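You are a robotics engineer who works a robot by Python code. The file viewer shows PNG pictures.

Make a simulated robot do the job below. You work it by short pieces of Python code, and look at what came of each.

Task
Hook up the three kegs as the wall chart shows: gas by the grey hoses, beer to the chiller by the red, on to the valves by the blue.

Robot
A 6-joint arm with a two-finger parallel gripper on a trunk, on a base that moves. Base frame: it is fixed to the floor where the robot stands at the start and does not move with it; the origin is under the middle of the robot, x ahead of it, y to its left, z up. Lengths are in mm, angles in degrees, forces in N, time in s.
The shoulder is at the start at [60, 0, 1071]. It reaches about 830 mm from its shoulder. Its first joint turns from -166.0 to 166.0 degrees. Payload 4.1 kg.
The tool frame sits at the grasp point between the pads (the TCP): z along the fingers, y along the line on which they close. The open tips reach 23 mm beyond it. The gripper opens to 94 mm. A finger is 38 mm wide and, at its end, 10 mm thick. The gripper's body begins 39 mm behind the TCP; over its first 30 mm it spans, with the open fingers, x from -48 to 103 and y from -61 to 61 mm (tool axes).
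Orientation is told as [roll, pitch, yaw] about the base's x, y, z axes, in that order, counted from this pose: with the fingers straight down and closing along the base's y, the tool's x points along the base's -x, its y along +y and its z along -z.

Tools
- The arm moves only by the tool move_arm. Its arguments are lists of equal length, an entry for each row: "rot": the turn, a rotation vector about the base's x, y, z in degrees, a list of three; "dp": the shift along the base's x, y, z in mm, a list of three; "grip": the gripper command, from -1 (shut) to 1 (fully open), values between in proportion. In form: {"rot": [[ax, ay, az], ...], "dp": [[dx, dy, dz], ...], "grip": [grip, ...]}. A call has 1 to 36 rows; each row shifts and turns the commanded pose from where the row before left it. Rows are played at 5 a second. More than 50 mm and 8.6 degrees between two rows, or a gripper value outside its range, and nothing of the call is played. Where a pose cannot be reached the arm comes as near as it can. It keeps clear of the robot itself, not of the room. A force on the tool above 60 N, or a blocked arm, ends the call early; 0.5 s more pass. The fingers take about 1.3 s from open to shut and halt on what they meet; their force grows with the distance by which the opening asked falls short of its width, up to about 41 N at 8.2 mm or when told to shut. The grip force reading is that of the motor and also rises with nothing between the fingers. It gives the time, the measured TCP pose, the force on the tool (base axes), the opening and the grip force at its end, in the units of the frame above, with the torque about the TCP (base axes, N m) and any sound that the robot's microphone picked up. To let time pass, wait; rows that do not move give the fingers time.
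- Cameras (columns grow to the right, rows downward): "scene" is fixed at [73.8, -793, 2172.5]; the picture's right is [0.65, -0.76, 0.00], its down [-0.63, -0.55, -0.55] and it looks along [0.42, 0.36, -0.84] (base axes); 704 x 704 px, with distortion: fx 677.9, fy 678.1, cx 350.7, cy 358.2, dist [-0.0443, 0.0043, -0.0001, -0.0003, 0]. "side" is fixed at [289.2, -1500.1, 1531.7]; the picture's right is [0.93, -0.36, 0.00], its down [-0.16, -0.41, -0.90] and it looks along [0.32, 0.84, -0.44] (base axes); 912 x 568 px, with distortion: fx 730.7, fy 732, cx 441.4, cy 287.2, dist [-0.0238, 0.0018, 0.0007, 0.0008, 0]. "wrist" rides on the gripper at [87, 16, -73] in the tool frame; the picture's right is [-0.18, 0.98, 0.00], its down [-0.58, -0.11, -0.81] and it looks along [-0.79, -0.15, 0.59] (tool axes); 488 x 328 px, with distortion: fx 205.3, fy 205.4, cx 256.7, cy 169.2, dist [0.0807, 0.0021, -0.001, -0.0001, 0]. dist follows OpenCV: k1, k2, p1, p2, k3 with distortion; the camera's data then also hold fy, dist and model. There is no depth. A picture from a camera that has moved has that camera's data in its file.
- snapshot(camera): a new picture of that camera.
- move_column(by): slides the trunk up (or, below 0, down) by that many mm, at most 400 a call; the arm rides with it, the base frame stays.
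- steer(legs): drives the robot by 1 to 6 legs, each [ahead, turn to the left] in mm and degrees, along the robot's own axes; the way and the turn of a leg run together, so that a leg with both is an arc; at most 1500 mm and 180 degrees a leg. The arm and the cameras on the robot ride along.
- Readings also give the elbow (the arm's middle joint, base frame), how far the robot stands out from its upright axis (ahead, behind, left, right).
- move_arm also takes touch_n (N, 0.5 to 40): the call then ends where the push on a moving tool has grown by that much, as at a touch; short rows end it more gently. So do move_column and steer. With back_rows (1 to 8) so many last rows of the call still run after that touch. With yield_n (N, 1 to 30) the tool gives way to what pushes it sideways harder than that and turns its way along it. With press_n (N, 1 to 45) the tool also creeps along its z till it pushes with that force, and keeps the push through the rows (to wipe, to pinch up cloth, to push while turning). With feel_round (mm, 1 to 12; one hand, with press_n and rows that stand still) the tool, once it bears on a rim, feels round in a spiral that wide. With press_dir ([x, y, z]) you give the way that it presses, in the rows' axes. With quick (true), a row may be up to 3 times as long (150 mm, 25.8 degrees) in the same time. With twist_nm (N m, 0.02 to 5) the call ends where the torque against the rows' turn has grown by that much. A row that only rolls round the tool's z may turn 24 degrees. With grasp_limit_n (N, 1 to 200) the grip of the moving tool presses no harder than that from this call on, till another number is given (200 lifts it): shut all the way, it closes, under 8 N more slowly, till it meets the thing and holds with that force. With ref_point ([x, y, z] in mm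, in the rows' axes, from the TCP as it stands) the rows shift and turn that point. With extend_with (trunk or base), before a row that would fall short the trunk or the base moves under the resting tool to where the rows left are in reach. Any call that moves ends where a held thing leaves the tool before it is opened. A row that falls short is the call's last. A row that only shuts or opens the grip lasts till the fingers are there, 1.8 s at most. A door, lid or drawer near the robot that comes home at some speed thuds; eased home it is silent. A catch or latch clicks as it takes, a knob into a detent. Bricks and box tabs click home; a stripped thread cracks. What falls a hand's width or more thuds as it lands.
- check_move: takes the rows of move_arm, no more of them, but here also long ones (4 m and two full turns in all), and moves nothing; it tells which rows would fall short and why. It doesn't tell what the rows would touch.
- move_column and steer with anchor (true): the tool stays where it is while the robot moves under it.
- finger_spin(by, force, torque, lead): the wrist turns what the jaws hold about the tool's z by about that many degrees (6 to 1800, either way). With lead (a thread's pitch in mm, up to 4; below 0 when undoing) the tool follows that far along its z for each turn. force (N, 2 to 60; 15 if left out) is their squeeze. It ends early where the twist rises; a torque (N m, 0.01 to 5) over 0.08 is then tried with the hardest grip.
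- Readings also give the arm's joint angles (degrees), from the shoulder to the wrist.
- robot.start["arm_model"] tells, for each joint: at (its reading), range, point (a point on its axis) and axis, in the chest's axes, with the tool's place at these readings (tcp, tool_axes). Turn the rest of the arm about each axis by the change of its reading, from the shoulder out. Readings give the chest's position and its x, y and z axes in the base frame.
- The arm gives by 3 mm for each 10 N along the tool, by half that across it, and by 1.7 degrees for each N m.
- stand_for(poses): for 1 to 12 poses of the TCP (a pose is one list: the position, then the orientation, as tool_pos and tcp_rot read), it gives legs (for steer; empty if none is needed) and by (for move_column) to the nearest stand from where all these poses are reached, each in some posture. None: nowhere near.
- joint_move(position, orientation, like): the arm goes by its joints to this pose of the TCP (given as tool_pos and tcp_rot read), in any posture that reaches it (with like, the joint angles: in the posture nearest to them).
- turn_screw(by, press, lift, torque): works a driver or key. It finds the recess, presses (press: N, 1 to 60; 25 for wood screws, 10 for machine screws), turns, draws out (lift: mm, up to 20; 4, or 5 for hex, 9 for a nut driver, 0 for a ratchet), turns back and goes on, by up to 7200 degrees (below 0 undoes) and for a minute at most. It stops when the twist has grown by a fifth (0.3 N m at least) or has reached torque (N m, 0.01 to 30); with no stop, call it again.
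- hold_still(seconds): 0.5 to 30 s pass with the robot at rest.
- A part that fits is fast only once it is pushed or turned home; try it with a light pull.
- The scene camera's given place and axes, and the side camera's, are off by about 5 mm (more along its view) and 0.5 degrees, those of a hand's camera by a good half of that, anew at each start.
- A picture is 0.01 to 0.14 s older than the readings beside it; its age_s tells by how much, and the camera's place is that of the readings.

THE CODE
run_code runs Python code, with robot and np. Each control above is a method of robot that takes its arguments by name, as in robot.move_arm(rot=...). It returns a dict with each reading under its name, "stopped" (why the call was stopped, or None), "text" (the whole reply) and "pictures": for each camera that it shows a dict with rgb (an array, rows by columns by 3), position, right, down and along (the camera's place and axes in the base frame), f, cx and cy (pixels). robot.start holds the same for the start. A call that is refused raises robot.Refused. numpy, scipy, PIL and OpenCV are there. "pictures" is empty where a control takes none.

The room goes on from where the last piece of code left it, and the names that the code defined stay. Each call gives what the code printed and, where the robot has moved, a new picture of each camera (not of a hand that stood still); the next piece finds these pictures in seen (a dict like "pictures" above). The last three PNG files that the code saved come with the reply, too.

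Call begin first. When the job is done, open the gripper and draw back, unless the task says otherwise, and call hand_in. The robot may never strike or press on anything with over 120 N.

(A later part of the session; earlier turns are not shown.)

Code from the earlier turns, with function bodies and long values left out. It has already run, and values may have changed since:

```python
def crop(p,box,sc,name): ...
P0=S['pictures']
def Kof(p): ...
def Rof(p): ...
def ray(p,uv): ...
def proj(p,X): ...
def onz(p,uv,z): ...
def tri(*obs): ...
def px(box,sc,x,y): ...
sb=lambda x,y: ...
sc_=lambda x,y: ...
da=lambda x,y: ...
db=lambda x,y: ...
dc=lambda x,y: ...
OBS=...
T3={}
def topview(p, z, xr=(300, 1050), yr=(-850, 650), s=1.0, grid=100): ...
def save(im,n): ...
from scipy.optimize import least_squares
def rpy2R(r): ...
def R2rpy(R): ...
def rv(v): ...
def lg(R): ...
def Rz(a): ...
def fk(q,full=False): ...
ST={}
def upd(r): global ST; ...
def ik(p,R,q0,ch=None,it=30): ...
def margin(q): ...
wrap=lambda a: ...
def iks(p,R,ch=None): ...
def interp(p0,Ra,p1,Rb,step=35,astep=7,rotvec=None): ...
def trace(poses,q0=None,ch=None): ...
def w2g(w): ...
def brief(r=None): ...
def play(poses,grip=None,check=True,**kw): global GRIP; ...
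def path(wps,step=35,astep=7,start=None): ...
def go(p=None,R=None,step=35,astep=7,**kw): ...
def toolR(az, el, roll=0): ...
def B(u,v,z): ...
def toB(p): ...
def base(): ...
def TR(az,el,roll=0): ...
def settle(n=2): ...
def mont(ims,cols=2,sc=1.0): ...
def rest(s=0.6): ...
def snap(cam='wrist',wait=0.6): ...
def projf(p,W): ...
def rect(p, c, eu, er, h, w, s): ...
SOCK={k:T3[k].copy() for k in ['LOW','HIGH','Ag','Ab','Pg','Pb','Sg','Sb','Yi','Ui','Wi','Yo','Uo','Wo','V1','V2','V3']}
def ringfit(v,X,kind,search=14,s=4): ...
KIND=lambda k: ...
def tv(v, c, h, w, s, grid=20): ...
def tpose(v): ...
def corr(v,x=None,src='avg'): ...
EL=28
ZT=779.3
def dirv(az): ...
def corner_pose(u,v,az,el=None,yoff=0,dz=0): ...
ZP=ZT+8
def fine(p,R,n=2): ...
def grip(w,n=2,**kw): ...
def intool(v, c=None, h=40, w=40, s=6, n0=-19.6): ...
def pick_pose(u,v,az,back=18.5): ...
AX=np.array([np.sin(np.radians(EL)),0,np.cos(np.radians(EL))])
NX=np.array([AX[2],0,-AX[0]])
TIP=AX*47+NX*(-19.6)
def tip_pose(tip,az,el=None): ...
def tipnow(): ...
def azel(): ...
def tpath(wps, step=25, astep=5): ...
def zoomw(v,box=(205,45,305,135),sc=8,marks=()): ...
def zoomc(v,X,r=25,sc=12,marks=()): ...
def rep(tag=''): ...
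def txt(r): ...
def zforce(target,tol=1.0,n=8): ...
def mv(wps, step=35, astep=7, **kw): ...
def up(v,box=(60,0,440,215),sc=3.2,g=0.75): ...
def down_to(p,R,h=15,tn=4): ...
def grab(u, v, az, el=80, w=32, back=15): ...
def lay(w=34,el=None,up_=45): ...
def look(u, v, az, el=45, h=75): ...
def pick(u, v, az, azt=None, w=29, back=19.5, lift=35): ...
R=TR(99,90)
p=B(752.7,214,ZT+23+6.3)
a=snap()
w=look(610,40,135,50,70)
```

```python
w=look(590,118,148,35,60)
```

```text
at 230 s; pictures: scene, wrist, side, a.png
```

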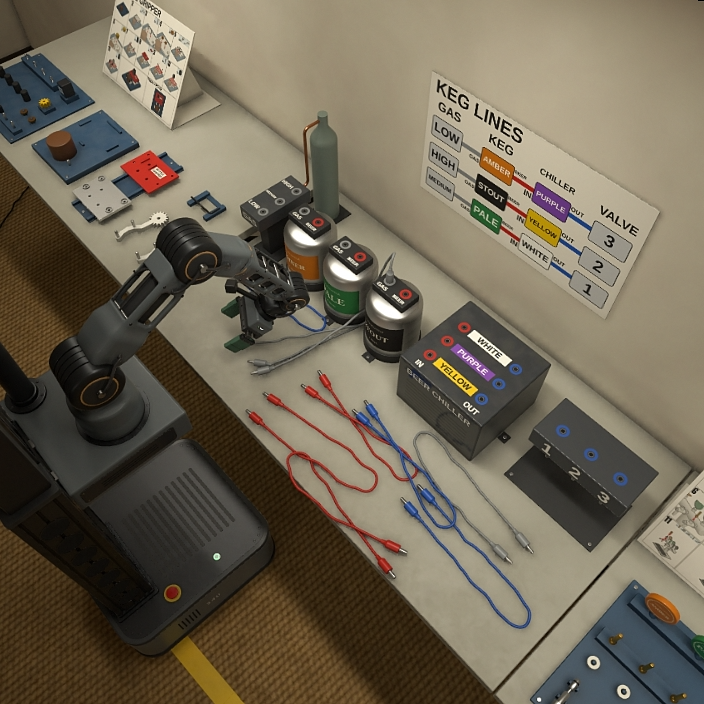

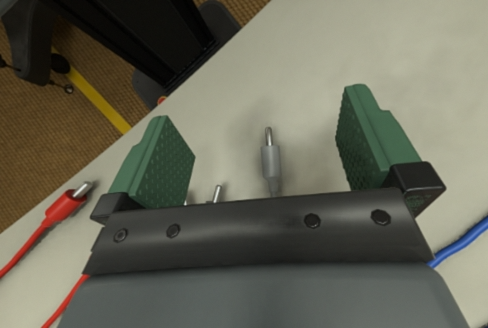

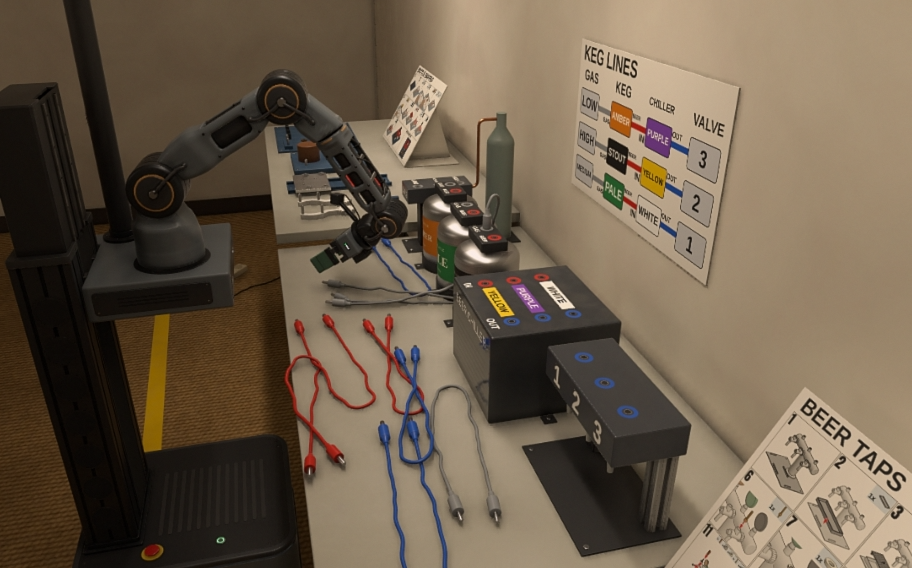

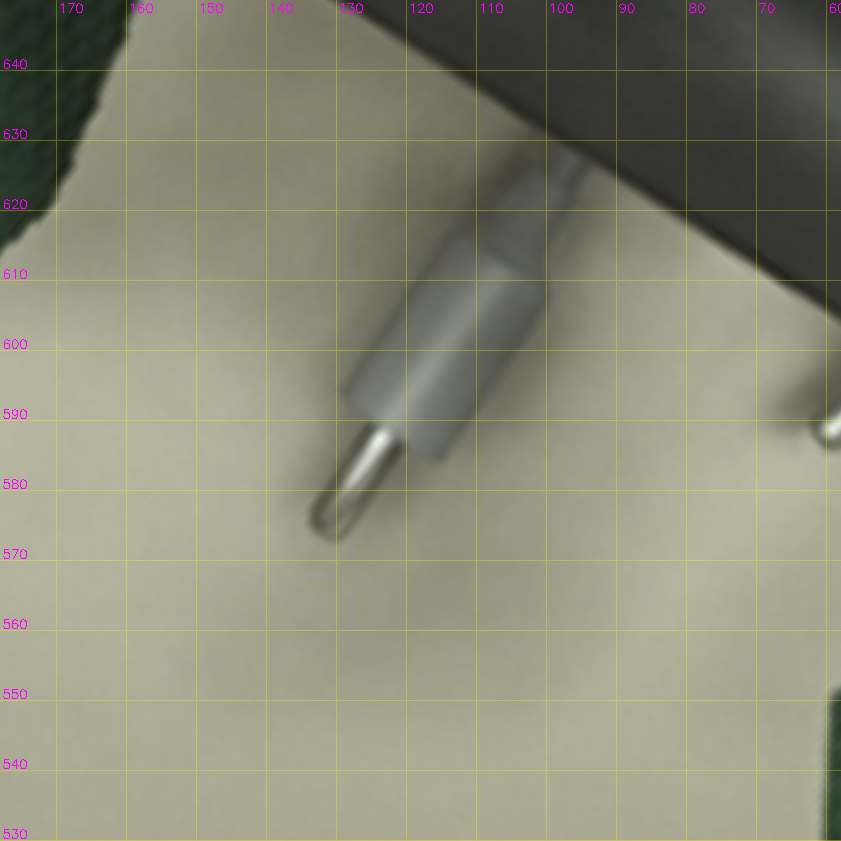

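```python
c=pick(589,122.4,147)
P=tpath([((620,170,920),150,60),((720,260,1010),180,105),((850,295,1020),192,118)],step=20)
play(P,touch_n=6);rest();rep()
crop(snap('scene',0),(170,140,420,400),4,'b.png');crop(snap('side',0),(300,100,540,320),4.5,'c.png')
```

```text
STOP stopped in row 9: the force on the tool changed by as much as was asked; the commanded pose now lies on the row's line, as far along as the tool got
touch at dz 0.3
z 808.1 F [ 0.7 -0.7  0.2]
t 238.7 p [622.2  27.9 808.1] rpy [-0.4, 62.3, -40.2] F [0.7 0.3 0.1] w 16.4 40.6 q [ 7.3 65.5 85.7 22.5 88.7 12.2] stop: None
t 240.5 p [623.2  30.3 842.9] rpy [-0.4, 62.3, -40.2] F [-0.1  0.5  0.8] w 16.4 40.8 q [ 7.3 60.2 88.8 22.6 90.7 13.1] stop: None
 tip [ 849.6  293.9 1020. ] F [-0.7 -0.4 -1.2] T [0.01, 0.0, -0.02] w 16.4  {}
at 260 s; pictures: scene, wrist, side, a.png, b.png, c.png
```

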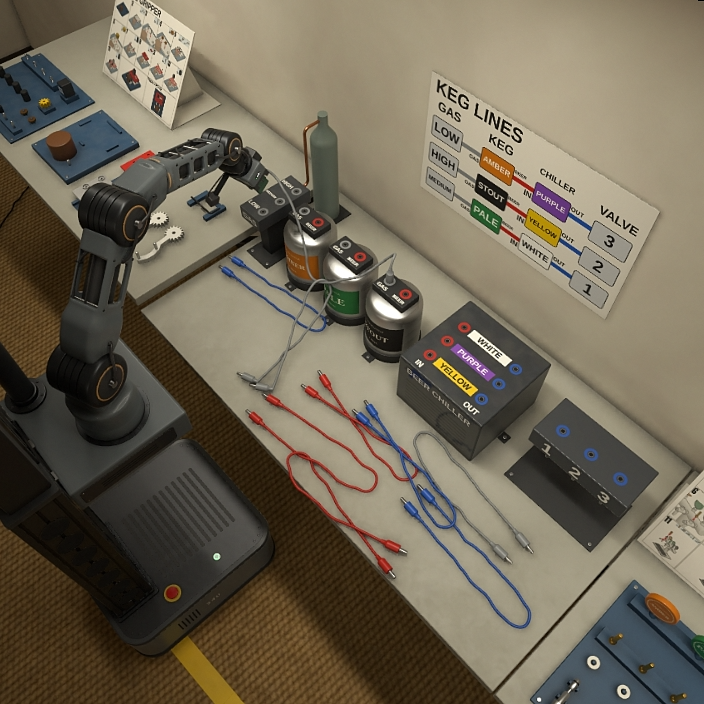

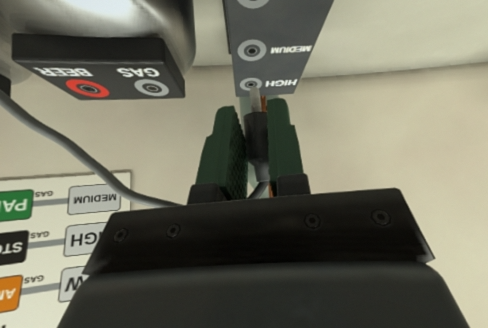

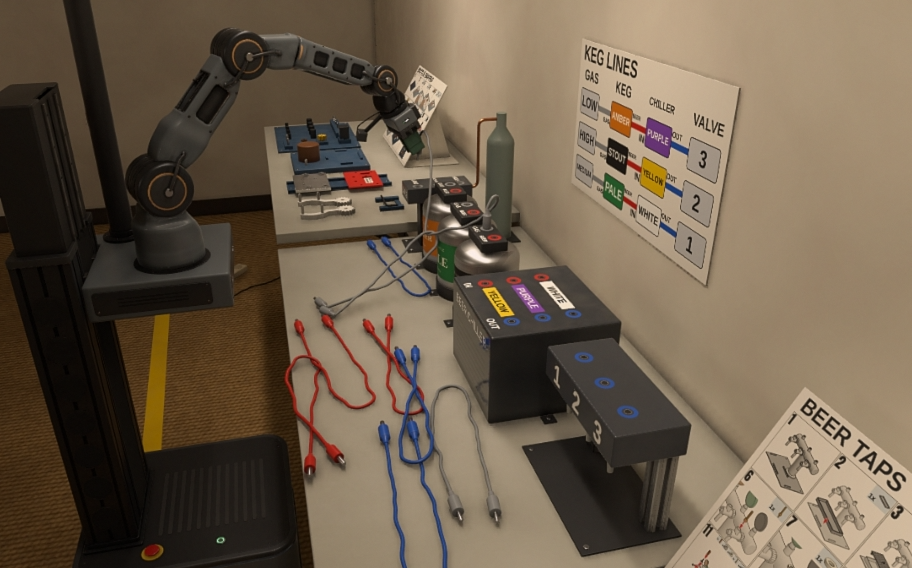

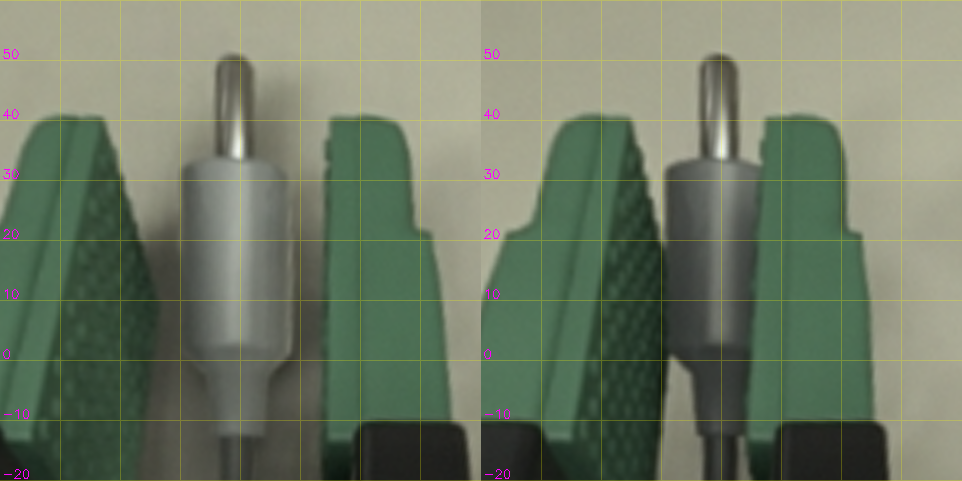

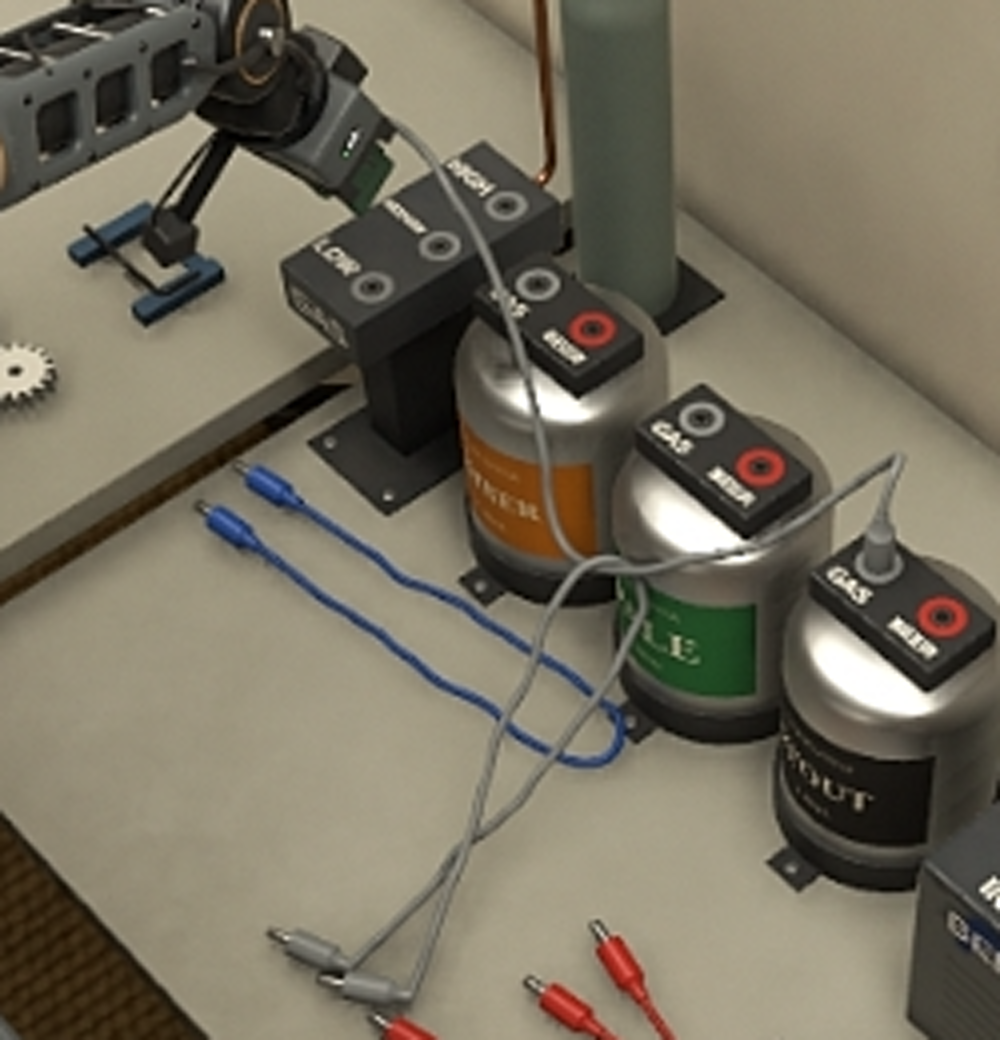

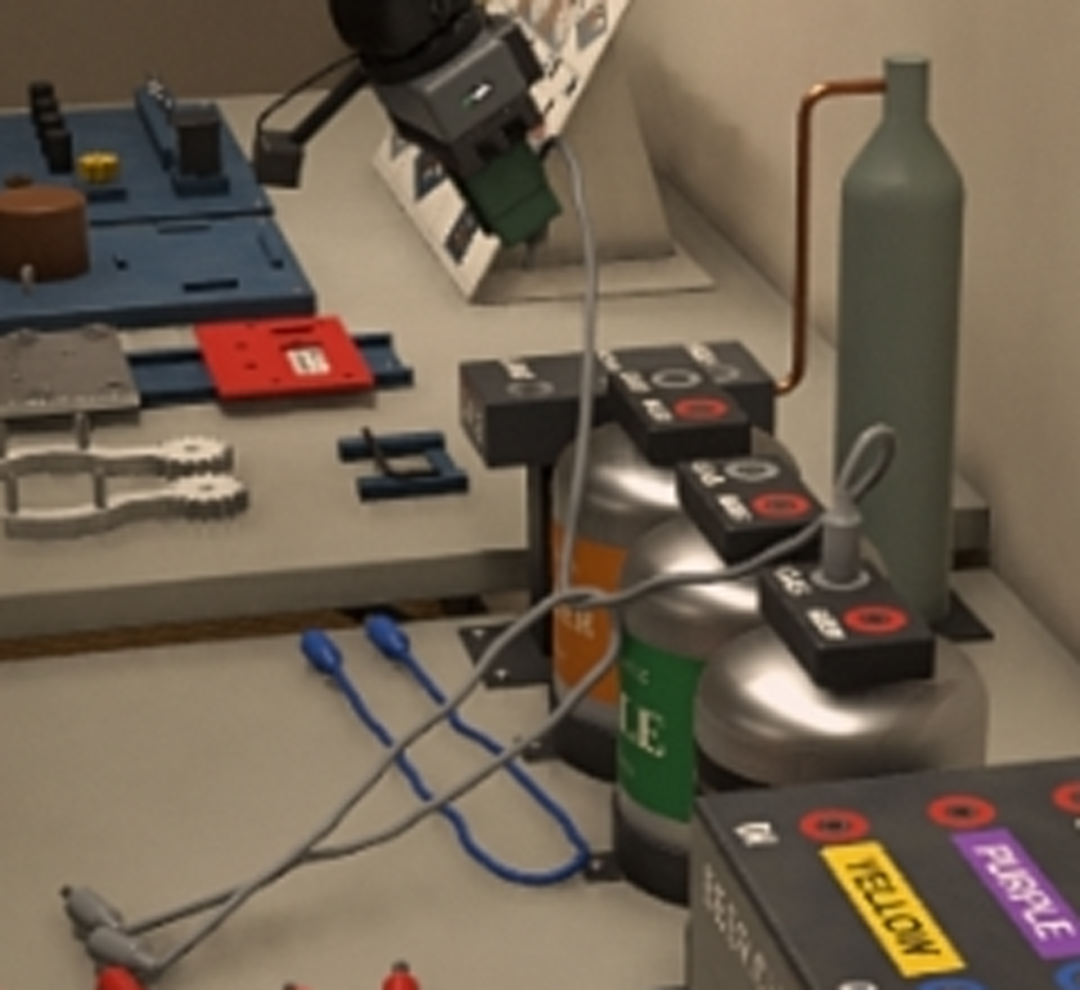

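```python
# refine the two fixed cameras on the sockets
known=['LOW','HIGH','Ag','Ab','Pg','Pb','Sg','Sb'];free=['Yi','Ui','Yo','Uo','Wo','V1','V2','V3','chcorner','tab','tabA']
zs=dict(Yi=950,Ui=950,Yo=950,Uo=950,Wo=950,chcorner=780,tab=782,tabA=782)
def fixc(p,x):
    w=dict(p);w['position']=np.array(p['position'])+x[:3];w['right'],w['down'],w['along']=rv(x[3:6])@Rof(p);return w
def f(x):
    cs=[fixc(P0['scene'],x[:6]),fixc(P0['side'],x[6:12])];r=[]
    for k in known+free:
        X=SOCK[k] if k in known else x[12+3*free.index(k):15+3*free.index(k)]
        for c,uv in zip(cs,OBS[k]): r+=list((projf(c,X)-uv)/0.3)
        if k in zs: r.append((X[2]-zs[k])/1.5)
    return np.r_[r,x[:3]/6,x[3:6]/0.5,x[6:9]/6,x[9:12]/0.5]
so=least_squares(f,np.r_[np.zeros(12),np.concatenate([T3[k] for k in free])]);FX={'scene':so.x[:6],'side':so.x[6:12]}
print(np.round(so.x[:12],2).tolist(),np.sqrt(np.mean(so.fun**2)))
for j,k in enumerate(free):
    X=so.x[12+3*j:15+3*j];print(k,toB(X))
    if k in SOCK: SOCK[k]=X.copy()
SOCK['Wi']=2*SOCK['Ui']-SOCK['Yi']
def fsnap(cam,wait=0): return fixc(snap(cam,wait),FX[cam])
def sidecheck(r=22,sc=14):
    s=fsnap('side');R,p=ST['R'],ST['p'];ys=-1 if (R[:,1]@(s['position']-p))<0 else 1
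    m=[(p+R@np.array([x,ys*(ST['gripper_width']/2+9),23]),(255,255,0)) for x in(-19,19)]+[(p+R@TIP,(0,255,0)),(p+R@(TIP-AX*17),(0,255,0))]
    return zoomc(s,p+R@TIP+[0,0,15],r,sc,m)
v=snap();save(mont([sidecheck(),intool(v,s=8)]),'a.png')
```

```text
[-0.78, -5.44, 5.12, -0.12, 0.21, -0.07, 1.23, 3.19, -2.79, -0.33, -0.11, 0.09] 0.5114978064108708
Yi [ 843.6 -290.2  949.2]
Ui [ 898.4 -290.8  949.4]
Yo [ 843.  -440.3  949.1]
Uo [ 897.9 -440.6  949.7]
Wo [ 952.8 -441.   950. ]
V1 [ 897.5 -606.2  969.7]
V2 [ 897.5 -676.6  970.2]
V3 [ 897.4 -746.9  970.4]
chcorner [ 797.8 -482.8  781.6]
tab [ 817.9 -124.8  781.4]
tabA [818.7 175.4 783. ]
at 262 s; pictures: scene, wrist, side, a.png
```

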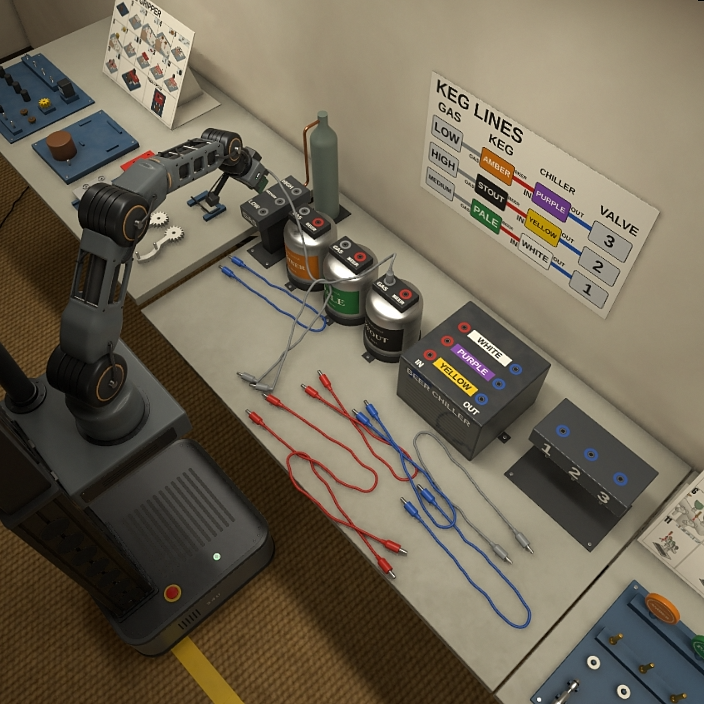

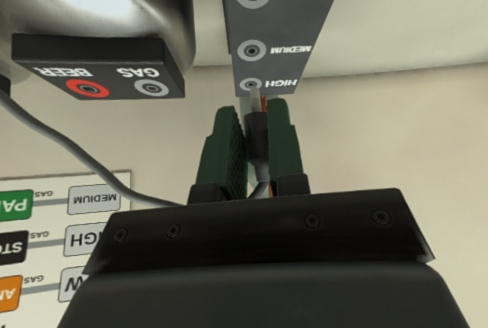

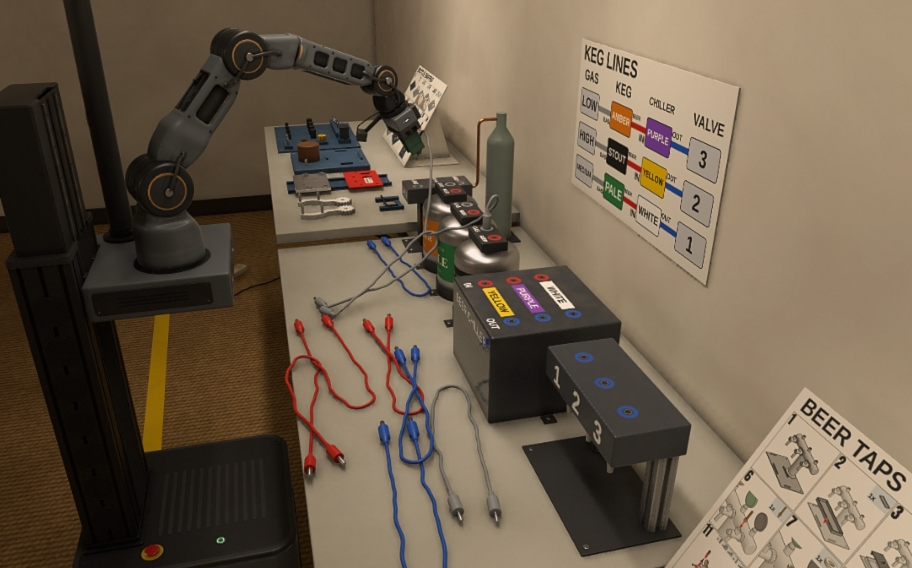

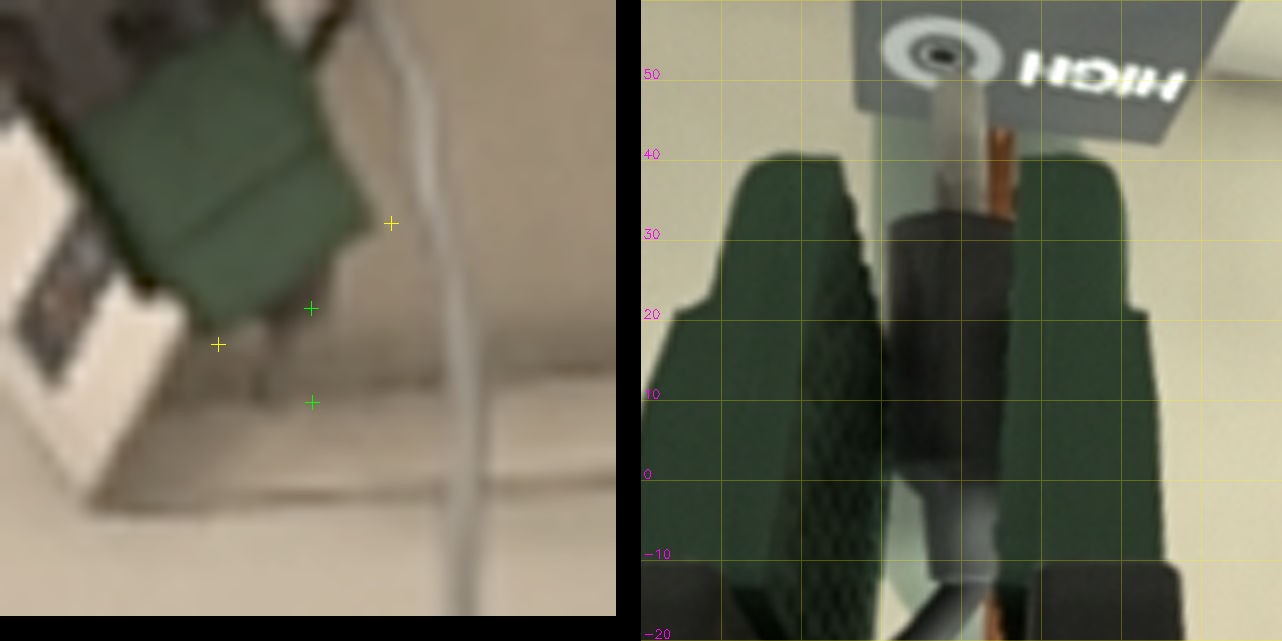

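```python
ELE=EL
def sethold(a,dn=0,tilt=0,y=0):
    global TIP,ELE
    TIP=AX*a+NX*(-19.6+dn)+np.array([0,y,0]);ELE=EL+tilt
def tip_pose(tip,az,el=None):
    R=TR(az,ELE+90 if el is None else el);return np.array(tip)-R@TIP,R
def axt(): return np.array([np.sin(np.radians(ELE)),0,np.cos(np.radians(ELE))])
def sidecheck(r=22,sc=14,k=None):
    s=fsnap('side');R,p=ST['R'],ST['p'];ys=-1 if (R[:,1]@(s['position']-p))<0 else 1
    m=[(p+R@np.array([x,ys*(ST['gripper_width']/2+9),23]),(255,255,0)) for x in(-19,19)]+[(p+R@TIP,(0,255,0)),(p+R@(TIP-axt()*17),(0,255,0))]
    if k: m.append((SOCK[k],(255,0,0)))
    return zoomc(s,p+R@TIP+[0,0,15],r,sc,m)
def hover(k,az,h=8):
    t=toB(SOCK[k]);play(tpath([(t+[0,0,h+12],az,90+ELE),(t+[0,0,h],az,90+ELE)],step=12),touch_n=6);fine(*tip_pose(SOCK[k]+[0,0,h],az));return check(k)
def check(k):
    v=snap();w=corr(v);tp=w['ap']+w['aR']@TIP
    Xn,sc,res,rad=ringfit(w,SOCK[k],KIND(k),6)
    print('tip',toB(tp),'ring',toB(Xn),'fit %.2f %.2f'%(sc,res),rad,'ring-tip',toB(Xn-tp),'F',toB(ST['F']))
    save(mont([zoomw(v,marks=[(Xn,(255,0,0)),(tp,(0,255,0)),(np.r_[tp[:2],Xn[2]],(0,255,255))]),sidecheck(k=k,sc=16)],2),'a.png');return Xn-tp
sethold(48.5,4.5,6)
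play(tpath([((930,300,1000),197,124)],step=12),touch_n=6)
d=hover('HIGH',197)
```

```text
tip [955.4 298.9 957.3] ring [955.2 298.4 950. ] fit 0.88 0.05 [13.5  7.8] ring-tip [-0.2 -0.5 -7.3] F [ 0.5 -0.   0. ]
at 274 s; pictures: scene, wrist, side, a.png
```

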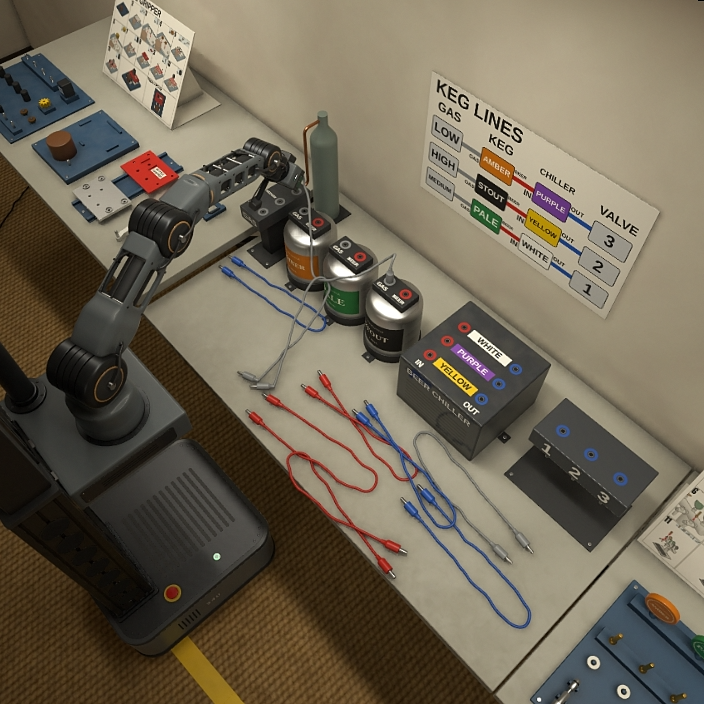

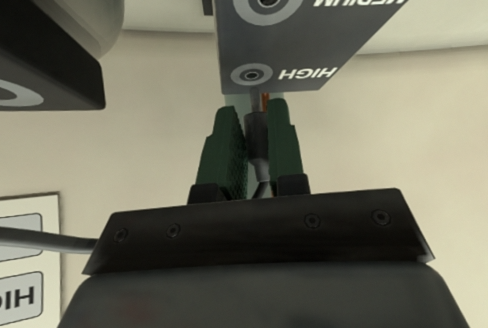

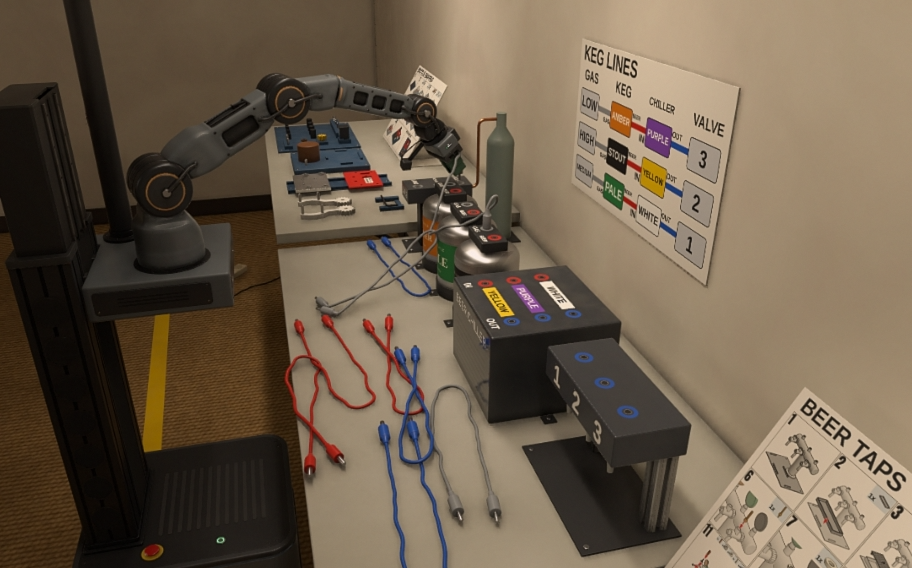

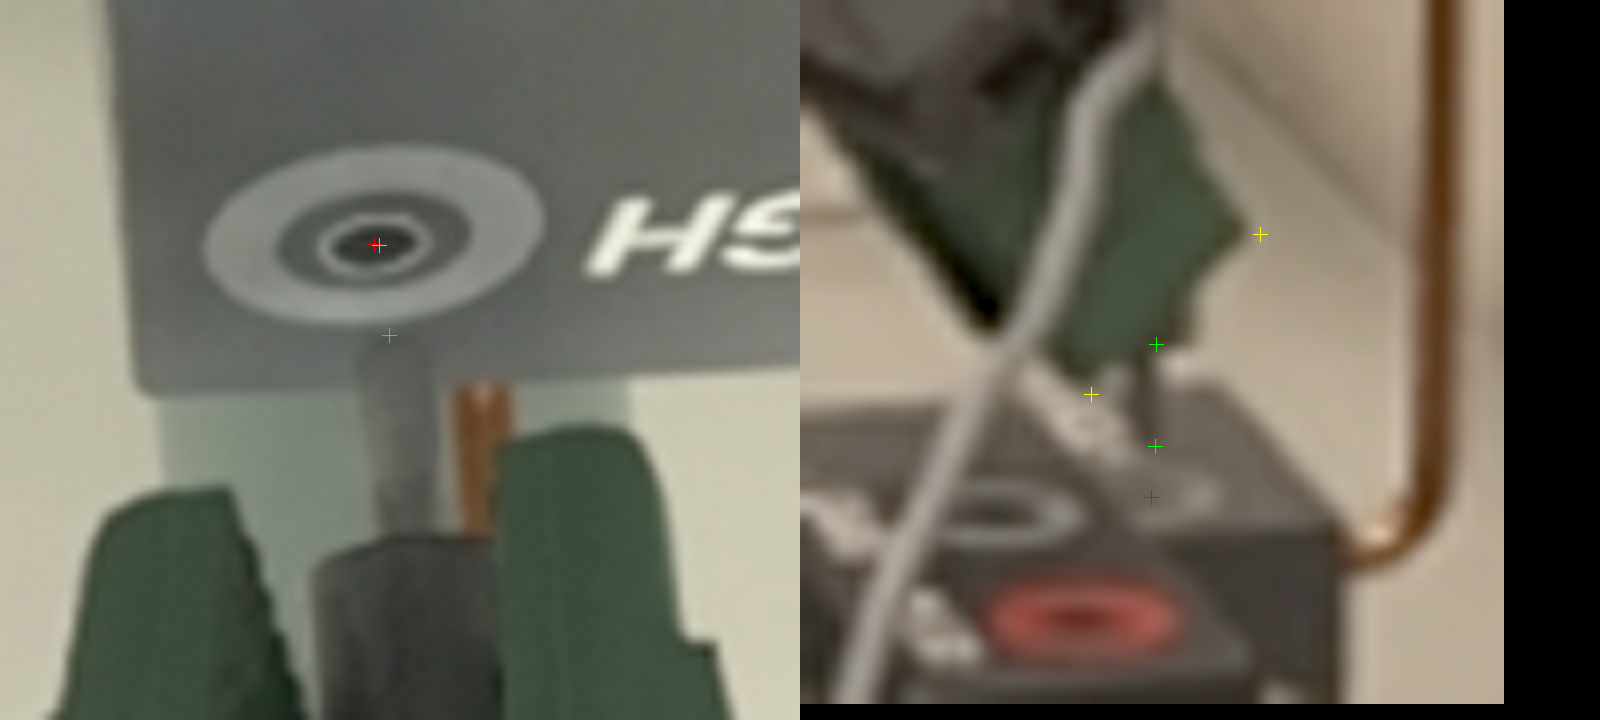

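```python
def depth(k): return SOCK[k][2]-tipnow()[2]
def enter(k,d=None):
    if d is not None and np.linalg.norm(d[:2])>0.3: go(ST['p']+np.r_[d[:2],0])
    dz=6-depth(k);go(ST['p']-[0,0,dz],step=1.5,touch_n=4.5);rest(0.5);rep('entered %.1f'%depth(k));return depth(k)>3
def push(k,fmax=24):
    heard=False
    for i in range(30):
        dd=depth(k);r=go(ST['p']-[0,0,2.2 if ST['F'][2]<8 else 1.3]);F=toB(ST['F'])
        if 'snap' in str(r.get('heard','')): heard=True
        print('  d %.1f F %s %s'%(depth(k),F,r.get('heard','')),end='')
        if heard or F[2]>fmax: break
        if np.hypot(F[0],F[1])>4: go(ST['p']+B(F[0],F[1],0)/6)
    print()
    if heard:
        for i in range(6):
            if ST['F'][2]>15:break
            go(ST['p']-[0,0,1.3])
    rep('pushed %.1f heard %s'%(depth(k),heard));return heard
def release(k,az,w=30,back=(45,30)):
    zforce(-5.5);rep('pull %.1f'%depth(k));zforce(0)
    grip(w,3);n=dirv(az)
    go(ST['p']+n*back[0]+[0,0,back[1]],step=8,touch_n=5);v=snap();rep('clear')
    save(up(v,(150,0,370,160),5),'b.png')
if enter('HIGH',d+B(0.5,0,0)):
    if push('HIGH'): release('HIGH',197)
    else: check('HIGH')
else: check('HIGH')
```

```text
entered 3.9 tip [955.  298.4 946.1] F [-0.2 -0.2  2. ] T [-0.02, -0.01, 0.02] w 16.4  {}
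  d 6.2 F [-0.5 -0.9  3.5]   d 6.9 F [-1.6  0.4  4.8]   d 9.5 F [-0.2  0.4  2.4]   d 10.6 F [-1.4  0.3  4.1]   d 11.0 F [-0.5 -0.6  5.5]   d 13.4 F [-2.4  0.5  8. ]   d 12.6 F [-3.6  0.5 10.6]   d 12.7 F [-1.5  0.8  9.8]   d 13.0 F [-1.6 -0.2 11.8]   d 13.2 F [-2.8  0.1 12.6]   d 16.8 F [-0.5 -0.6 11.8]   d 16.8 F [-3.2  1.  13.8]   d 16.8 F [-0.2 -0.  17.5]   d 16.8 F [-2.5  1.2 18.8]   d 16.8 F [-2.4  1.3 19.8]   d 16.8 F [-2.   0.8 23.2]   d 16.8 F [ 1.   0.3 24.2] 
pushed 16.8 heard False tip [955.2 298.1 933.2] F [ 1.   0.3 24.2] T [-0.03, 0.18, 0.02] w 16.4  {}
tip [954.8 298.1 932.4] ring [954.6 297.2 950. ] fit 0.20 0.60 [13.9  7.6] ring-tip [-0.3 -0.9 17.6] F [-0.4  0.1 24.4]
at 288 s; pictures: scene, wrist, side, a.png
```

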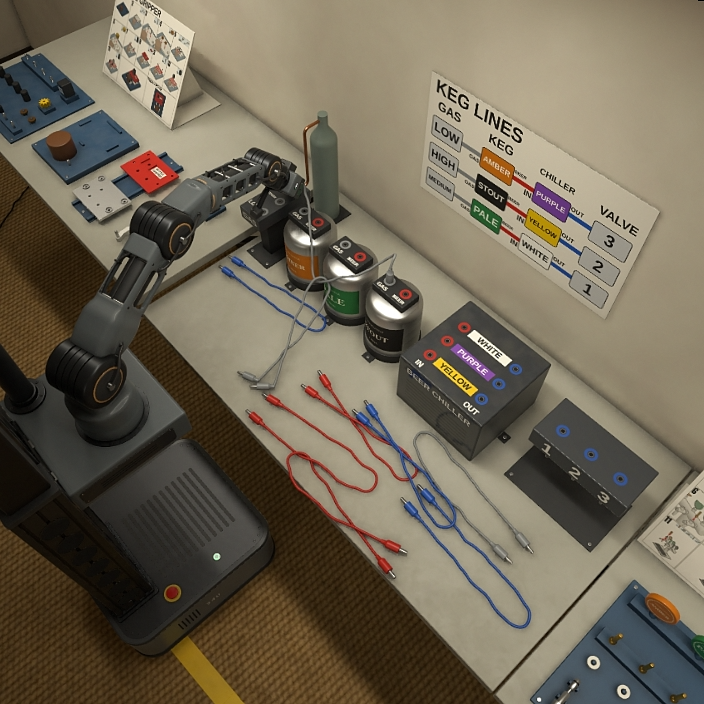

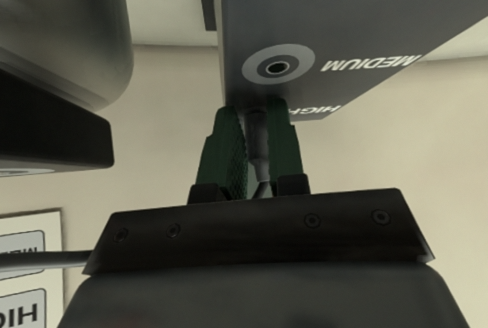

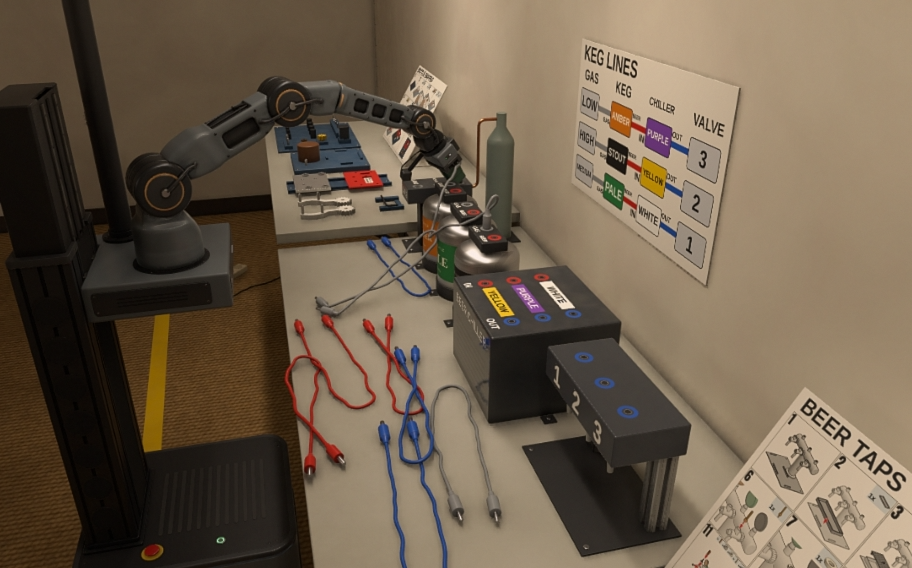

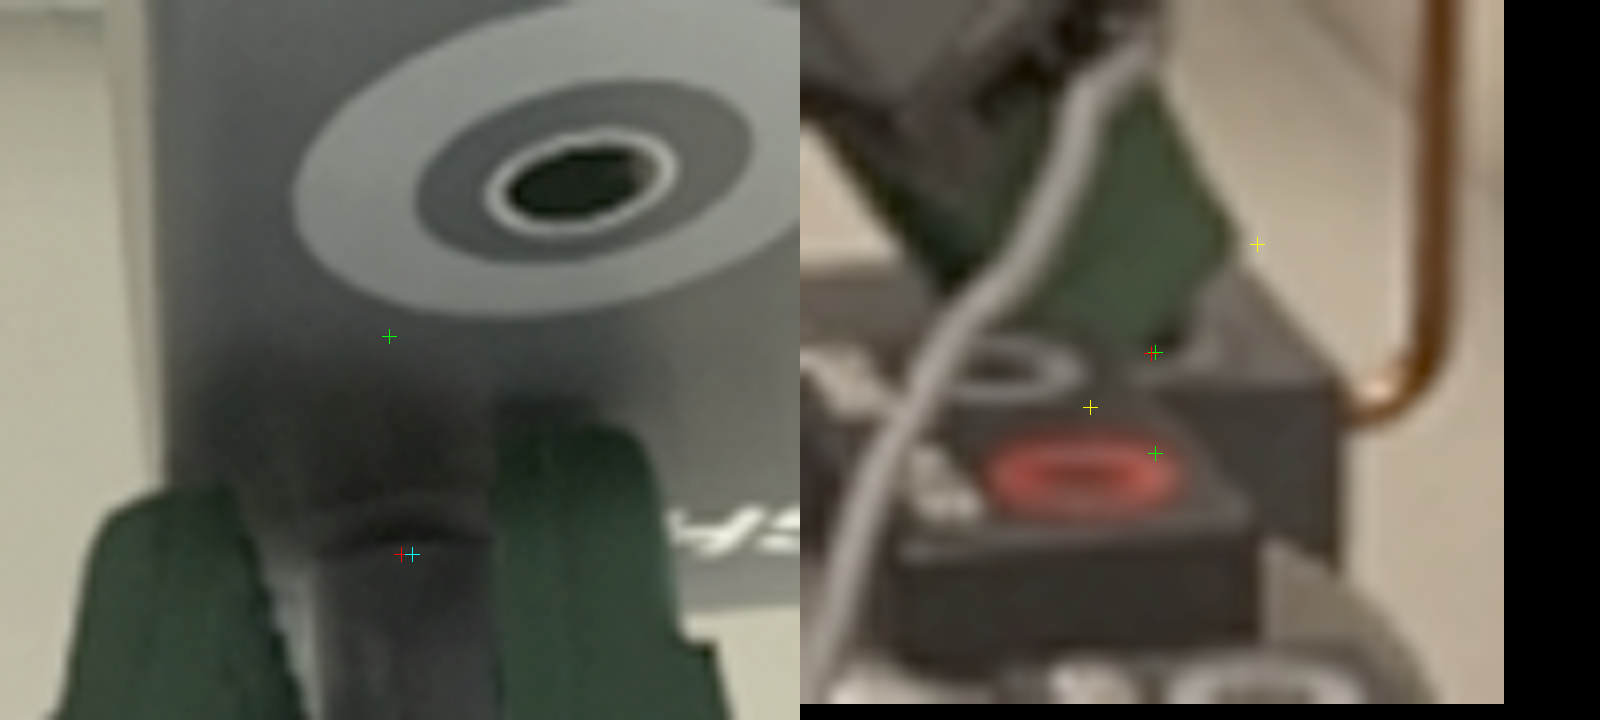

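```python
HEARD=[]
_upd=upd
def upd(r):
    if r.get('heard'): HEARD.append((r.get('time'),r['heard']));print('[heard',r['heard'],']',end=' ')
    return _upd(r)
def regrip(az,dz=3,dn=2):
    global TIP
    zforce(0);grip(24,3);d=np.array([0,0,dz])-dirv(az)*dn;go(ST['p']+d);rest(0.5);grip(0,5);TIP=TIP-ST['R'].T@d;rep('regripped')
regrip(197)
h=push('HIGH',22);d=check('HIGH')
```

```text
regripped tip [955.6 298.2 933.5] F [-0.4 -0.2 -0.7] T [0.02, 0.03, -0.02] w 16.5  {}
  d 16.6 F [-0.5 -0.3  3.3]   d 16.7 F [-1.3 -0.1  6.7]   d 16.7 F [-0.7 -0.1  9.2] [heard snap ]   d 19.1 F [-1.   0.5  9.9] snap
pushed 19.3 heard True tip [956.  300.  930.7] F [-0.7 -0.3 16.7] T [0.04, -0.12, 0.02] w 16.5  {}
tip [955.9 299.3 929.6] ring [961.3 299.6 950. ] fit 0.19 0.75 [13.7  8.2] ring-tip [ 5.4  0.3 20.4] F [-0.5 -0.2 16.1]
at 303 s; pictures: scene, wrist, side, a.png
```

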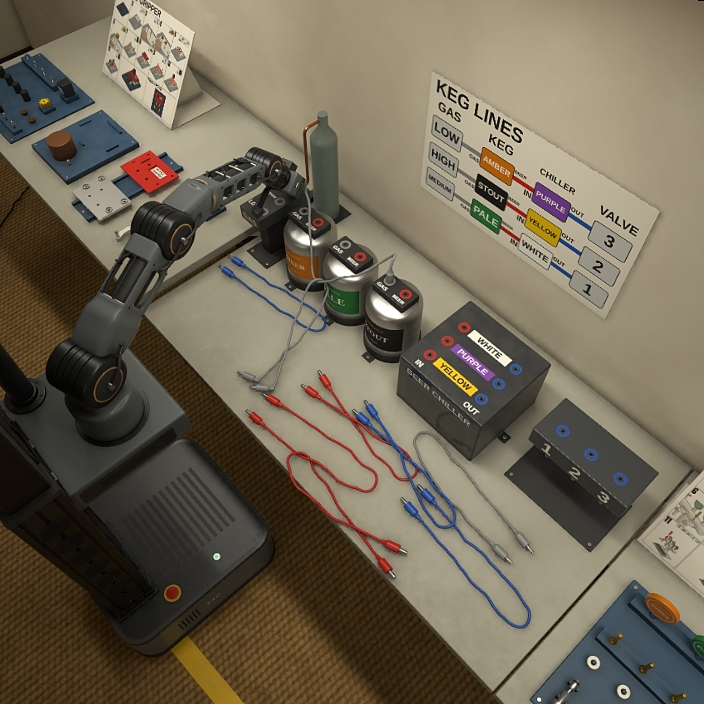

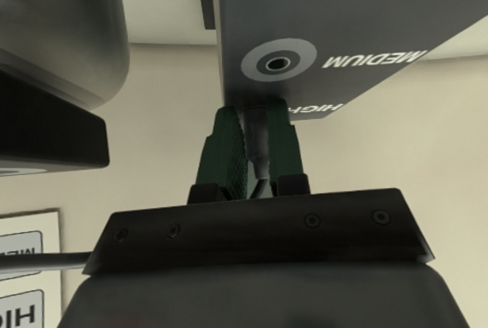

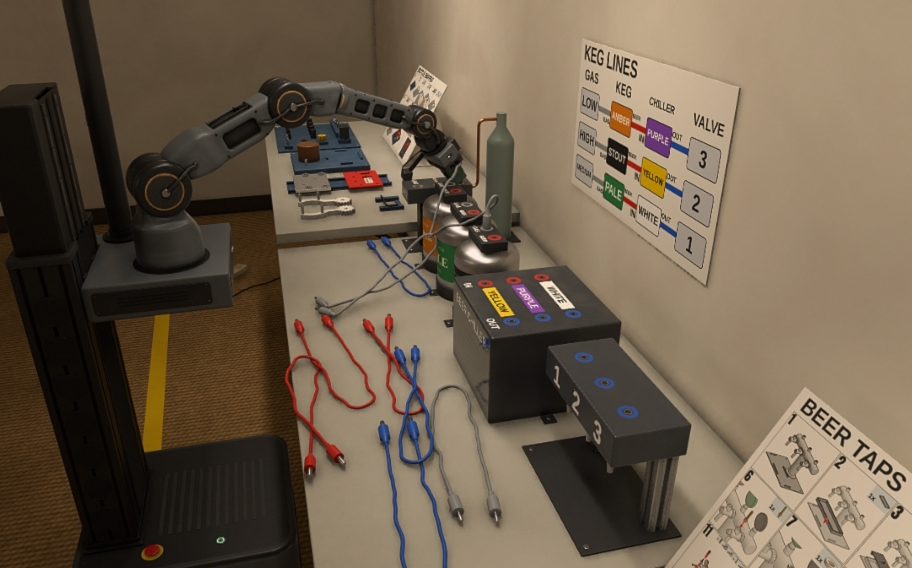

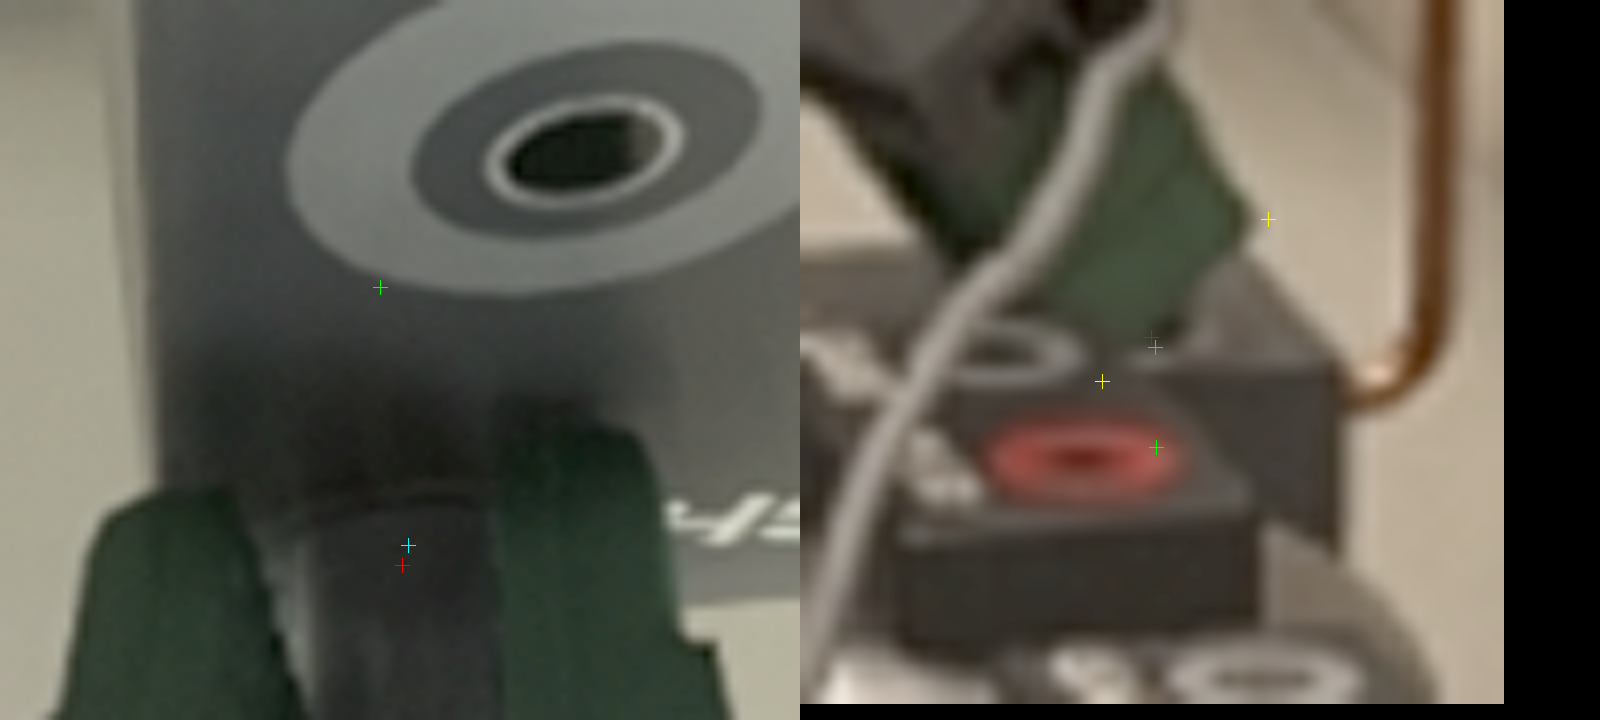

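```python
release('HIGH',197,back=(40,45))
mv([((760,270,1080),190,110),((620,250,1020),170,80)],touch_n=6);rest()
crop(snap('scene',0),(200,140,430,420),4,'a.png');crop(snap('side',0),(300,140,540,340),4.5,'c.png')
```

```text
pull 20.4 tip [954.9 297.7 929.6] F [-0.3  1.3 -6. ] T [0.01, 0.12, -0.03] w 16.5  {}
clear tip [916.3 284.3 975.3] F [ 0.6 -0.1  0. ] T [0.01, 0.04, -0.01] w 30.5  {}
at 329 s; pictures: scene, wrist, side, b.png, a.png, c.png
```

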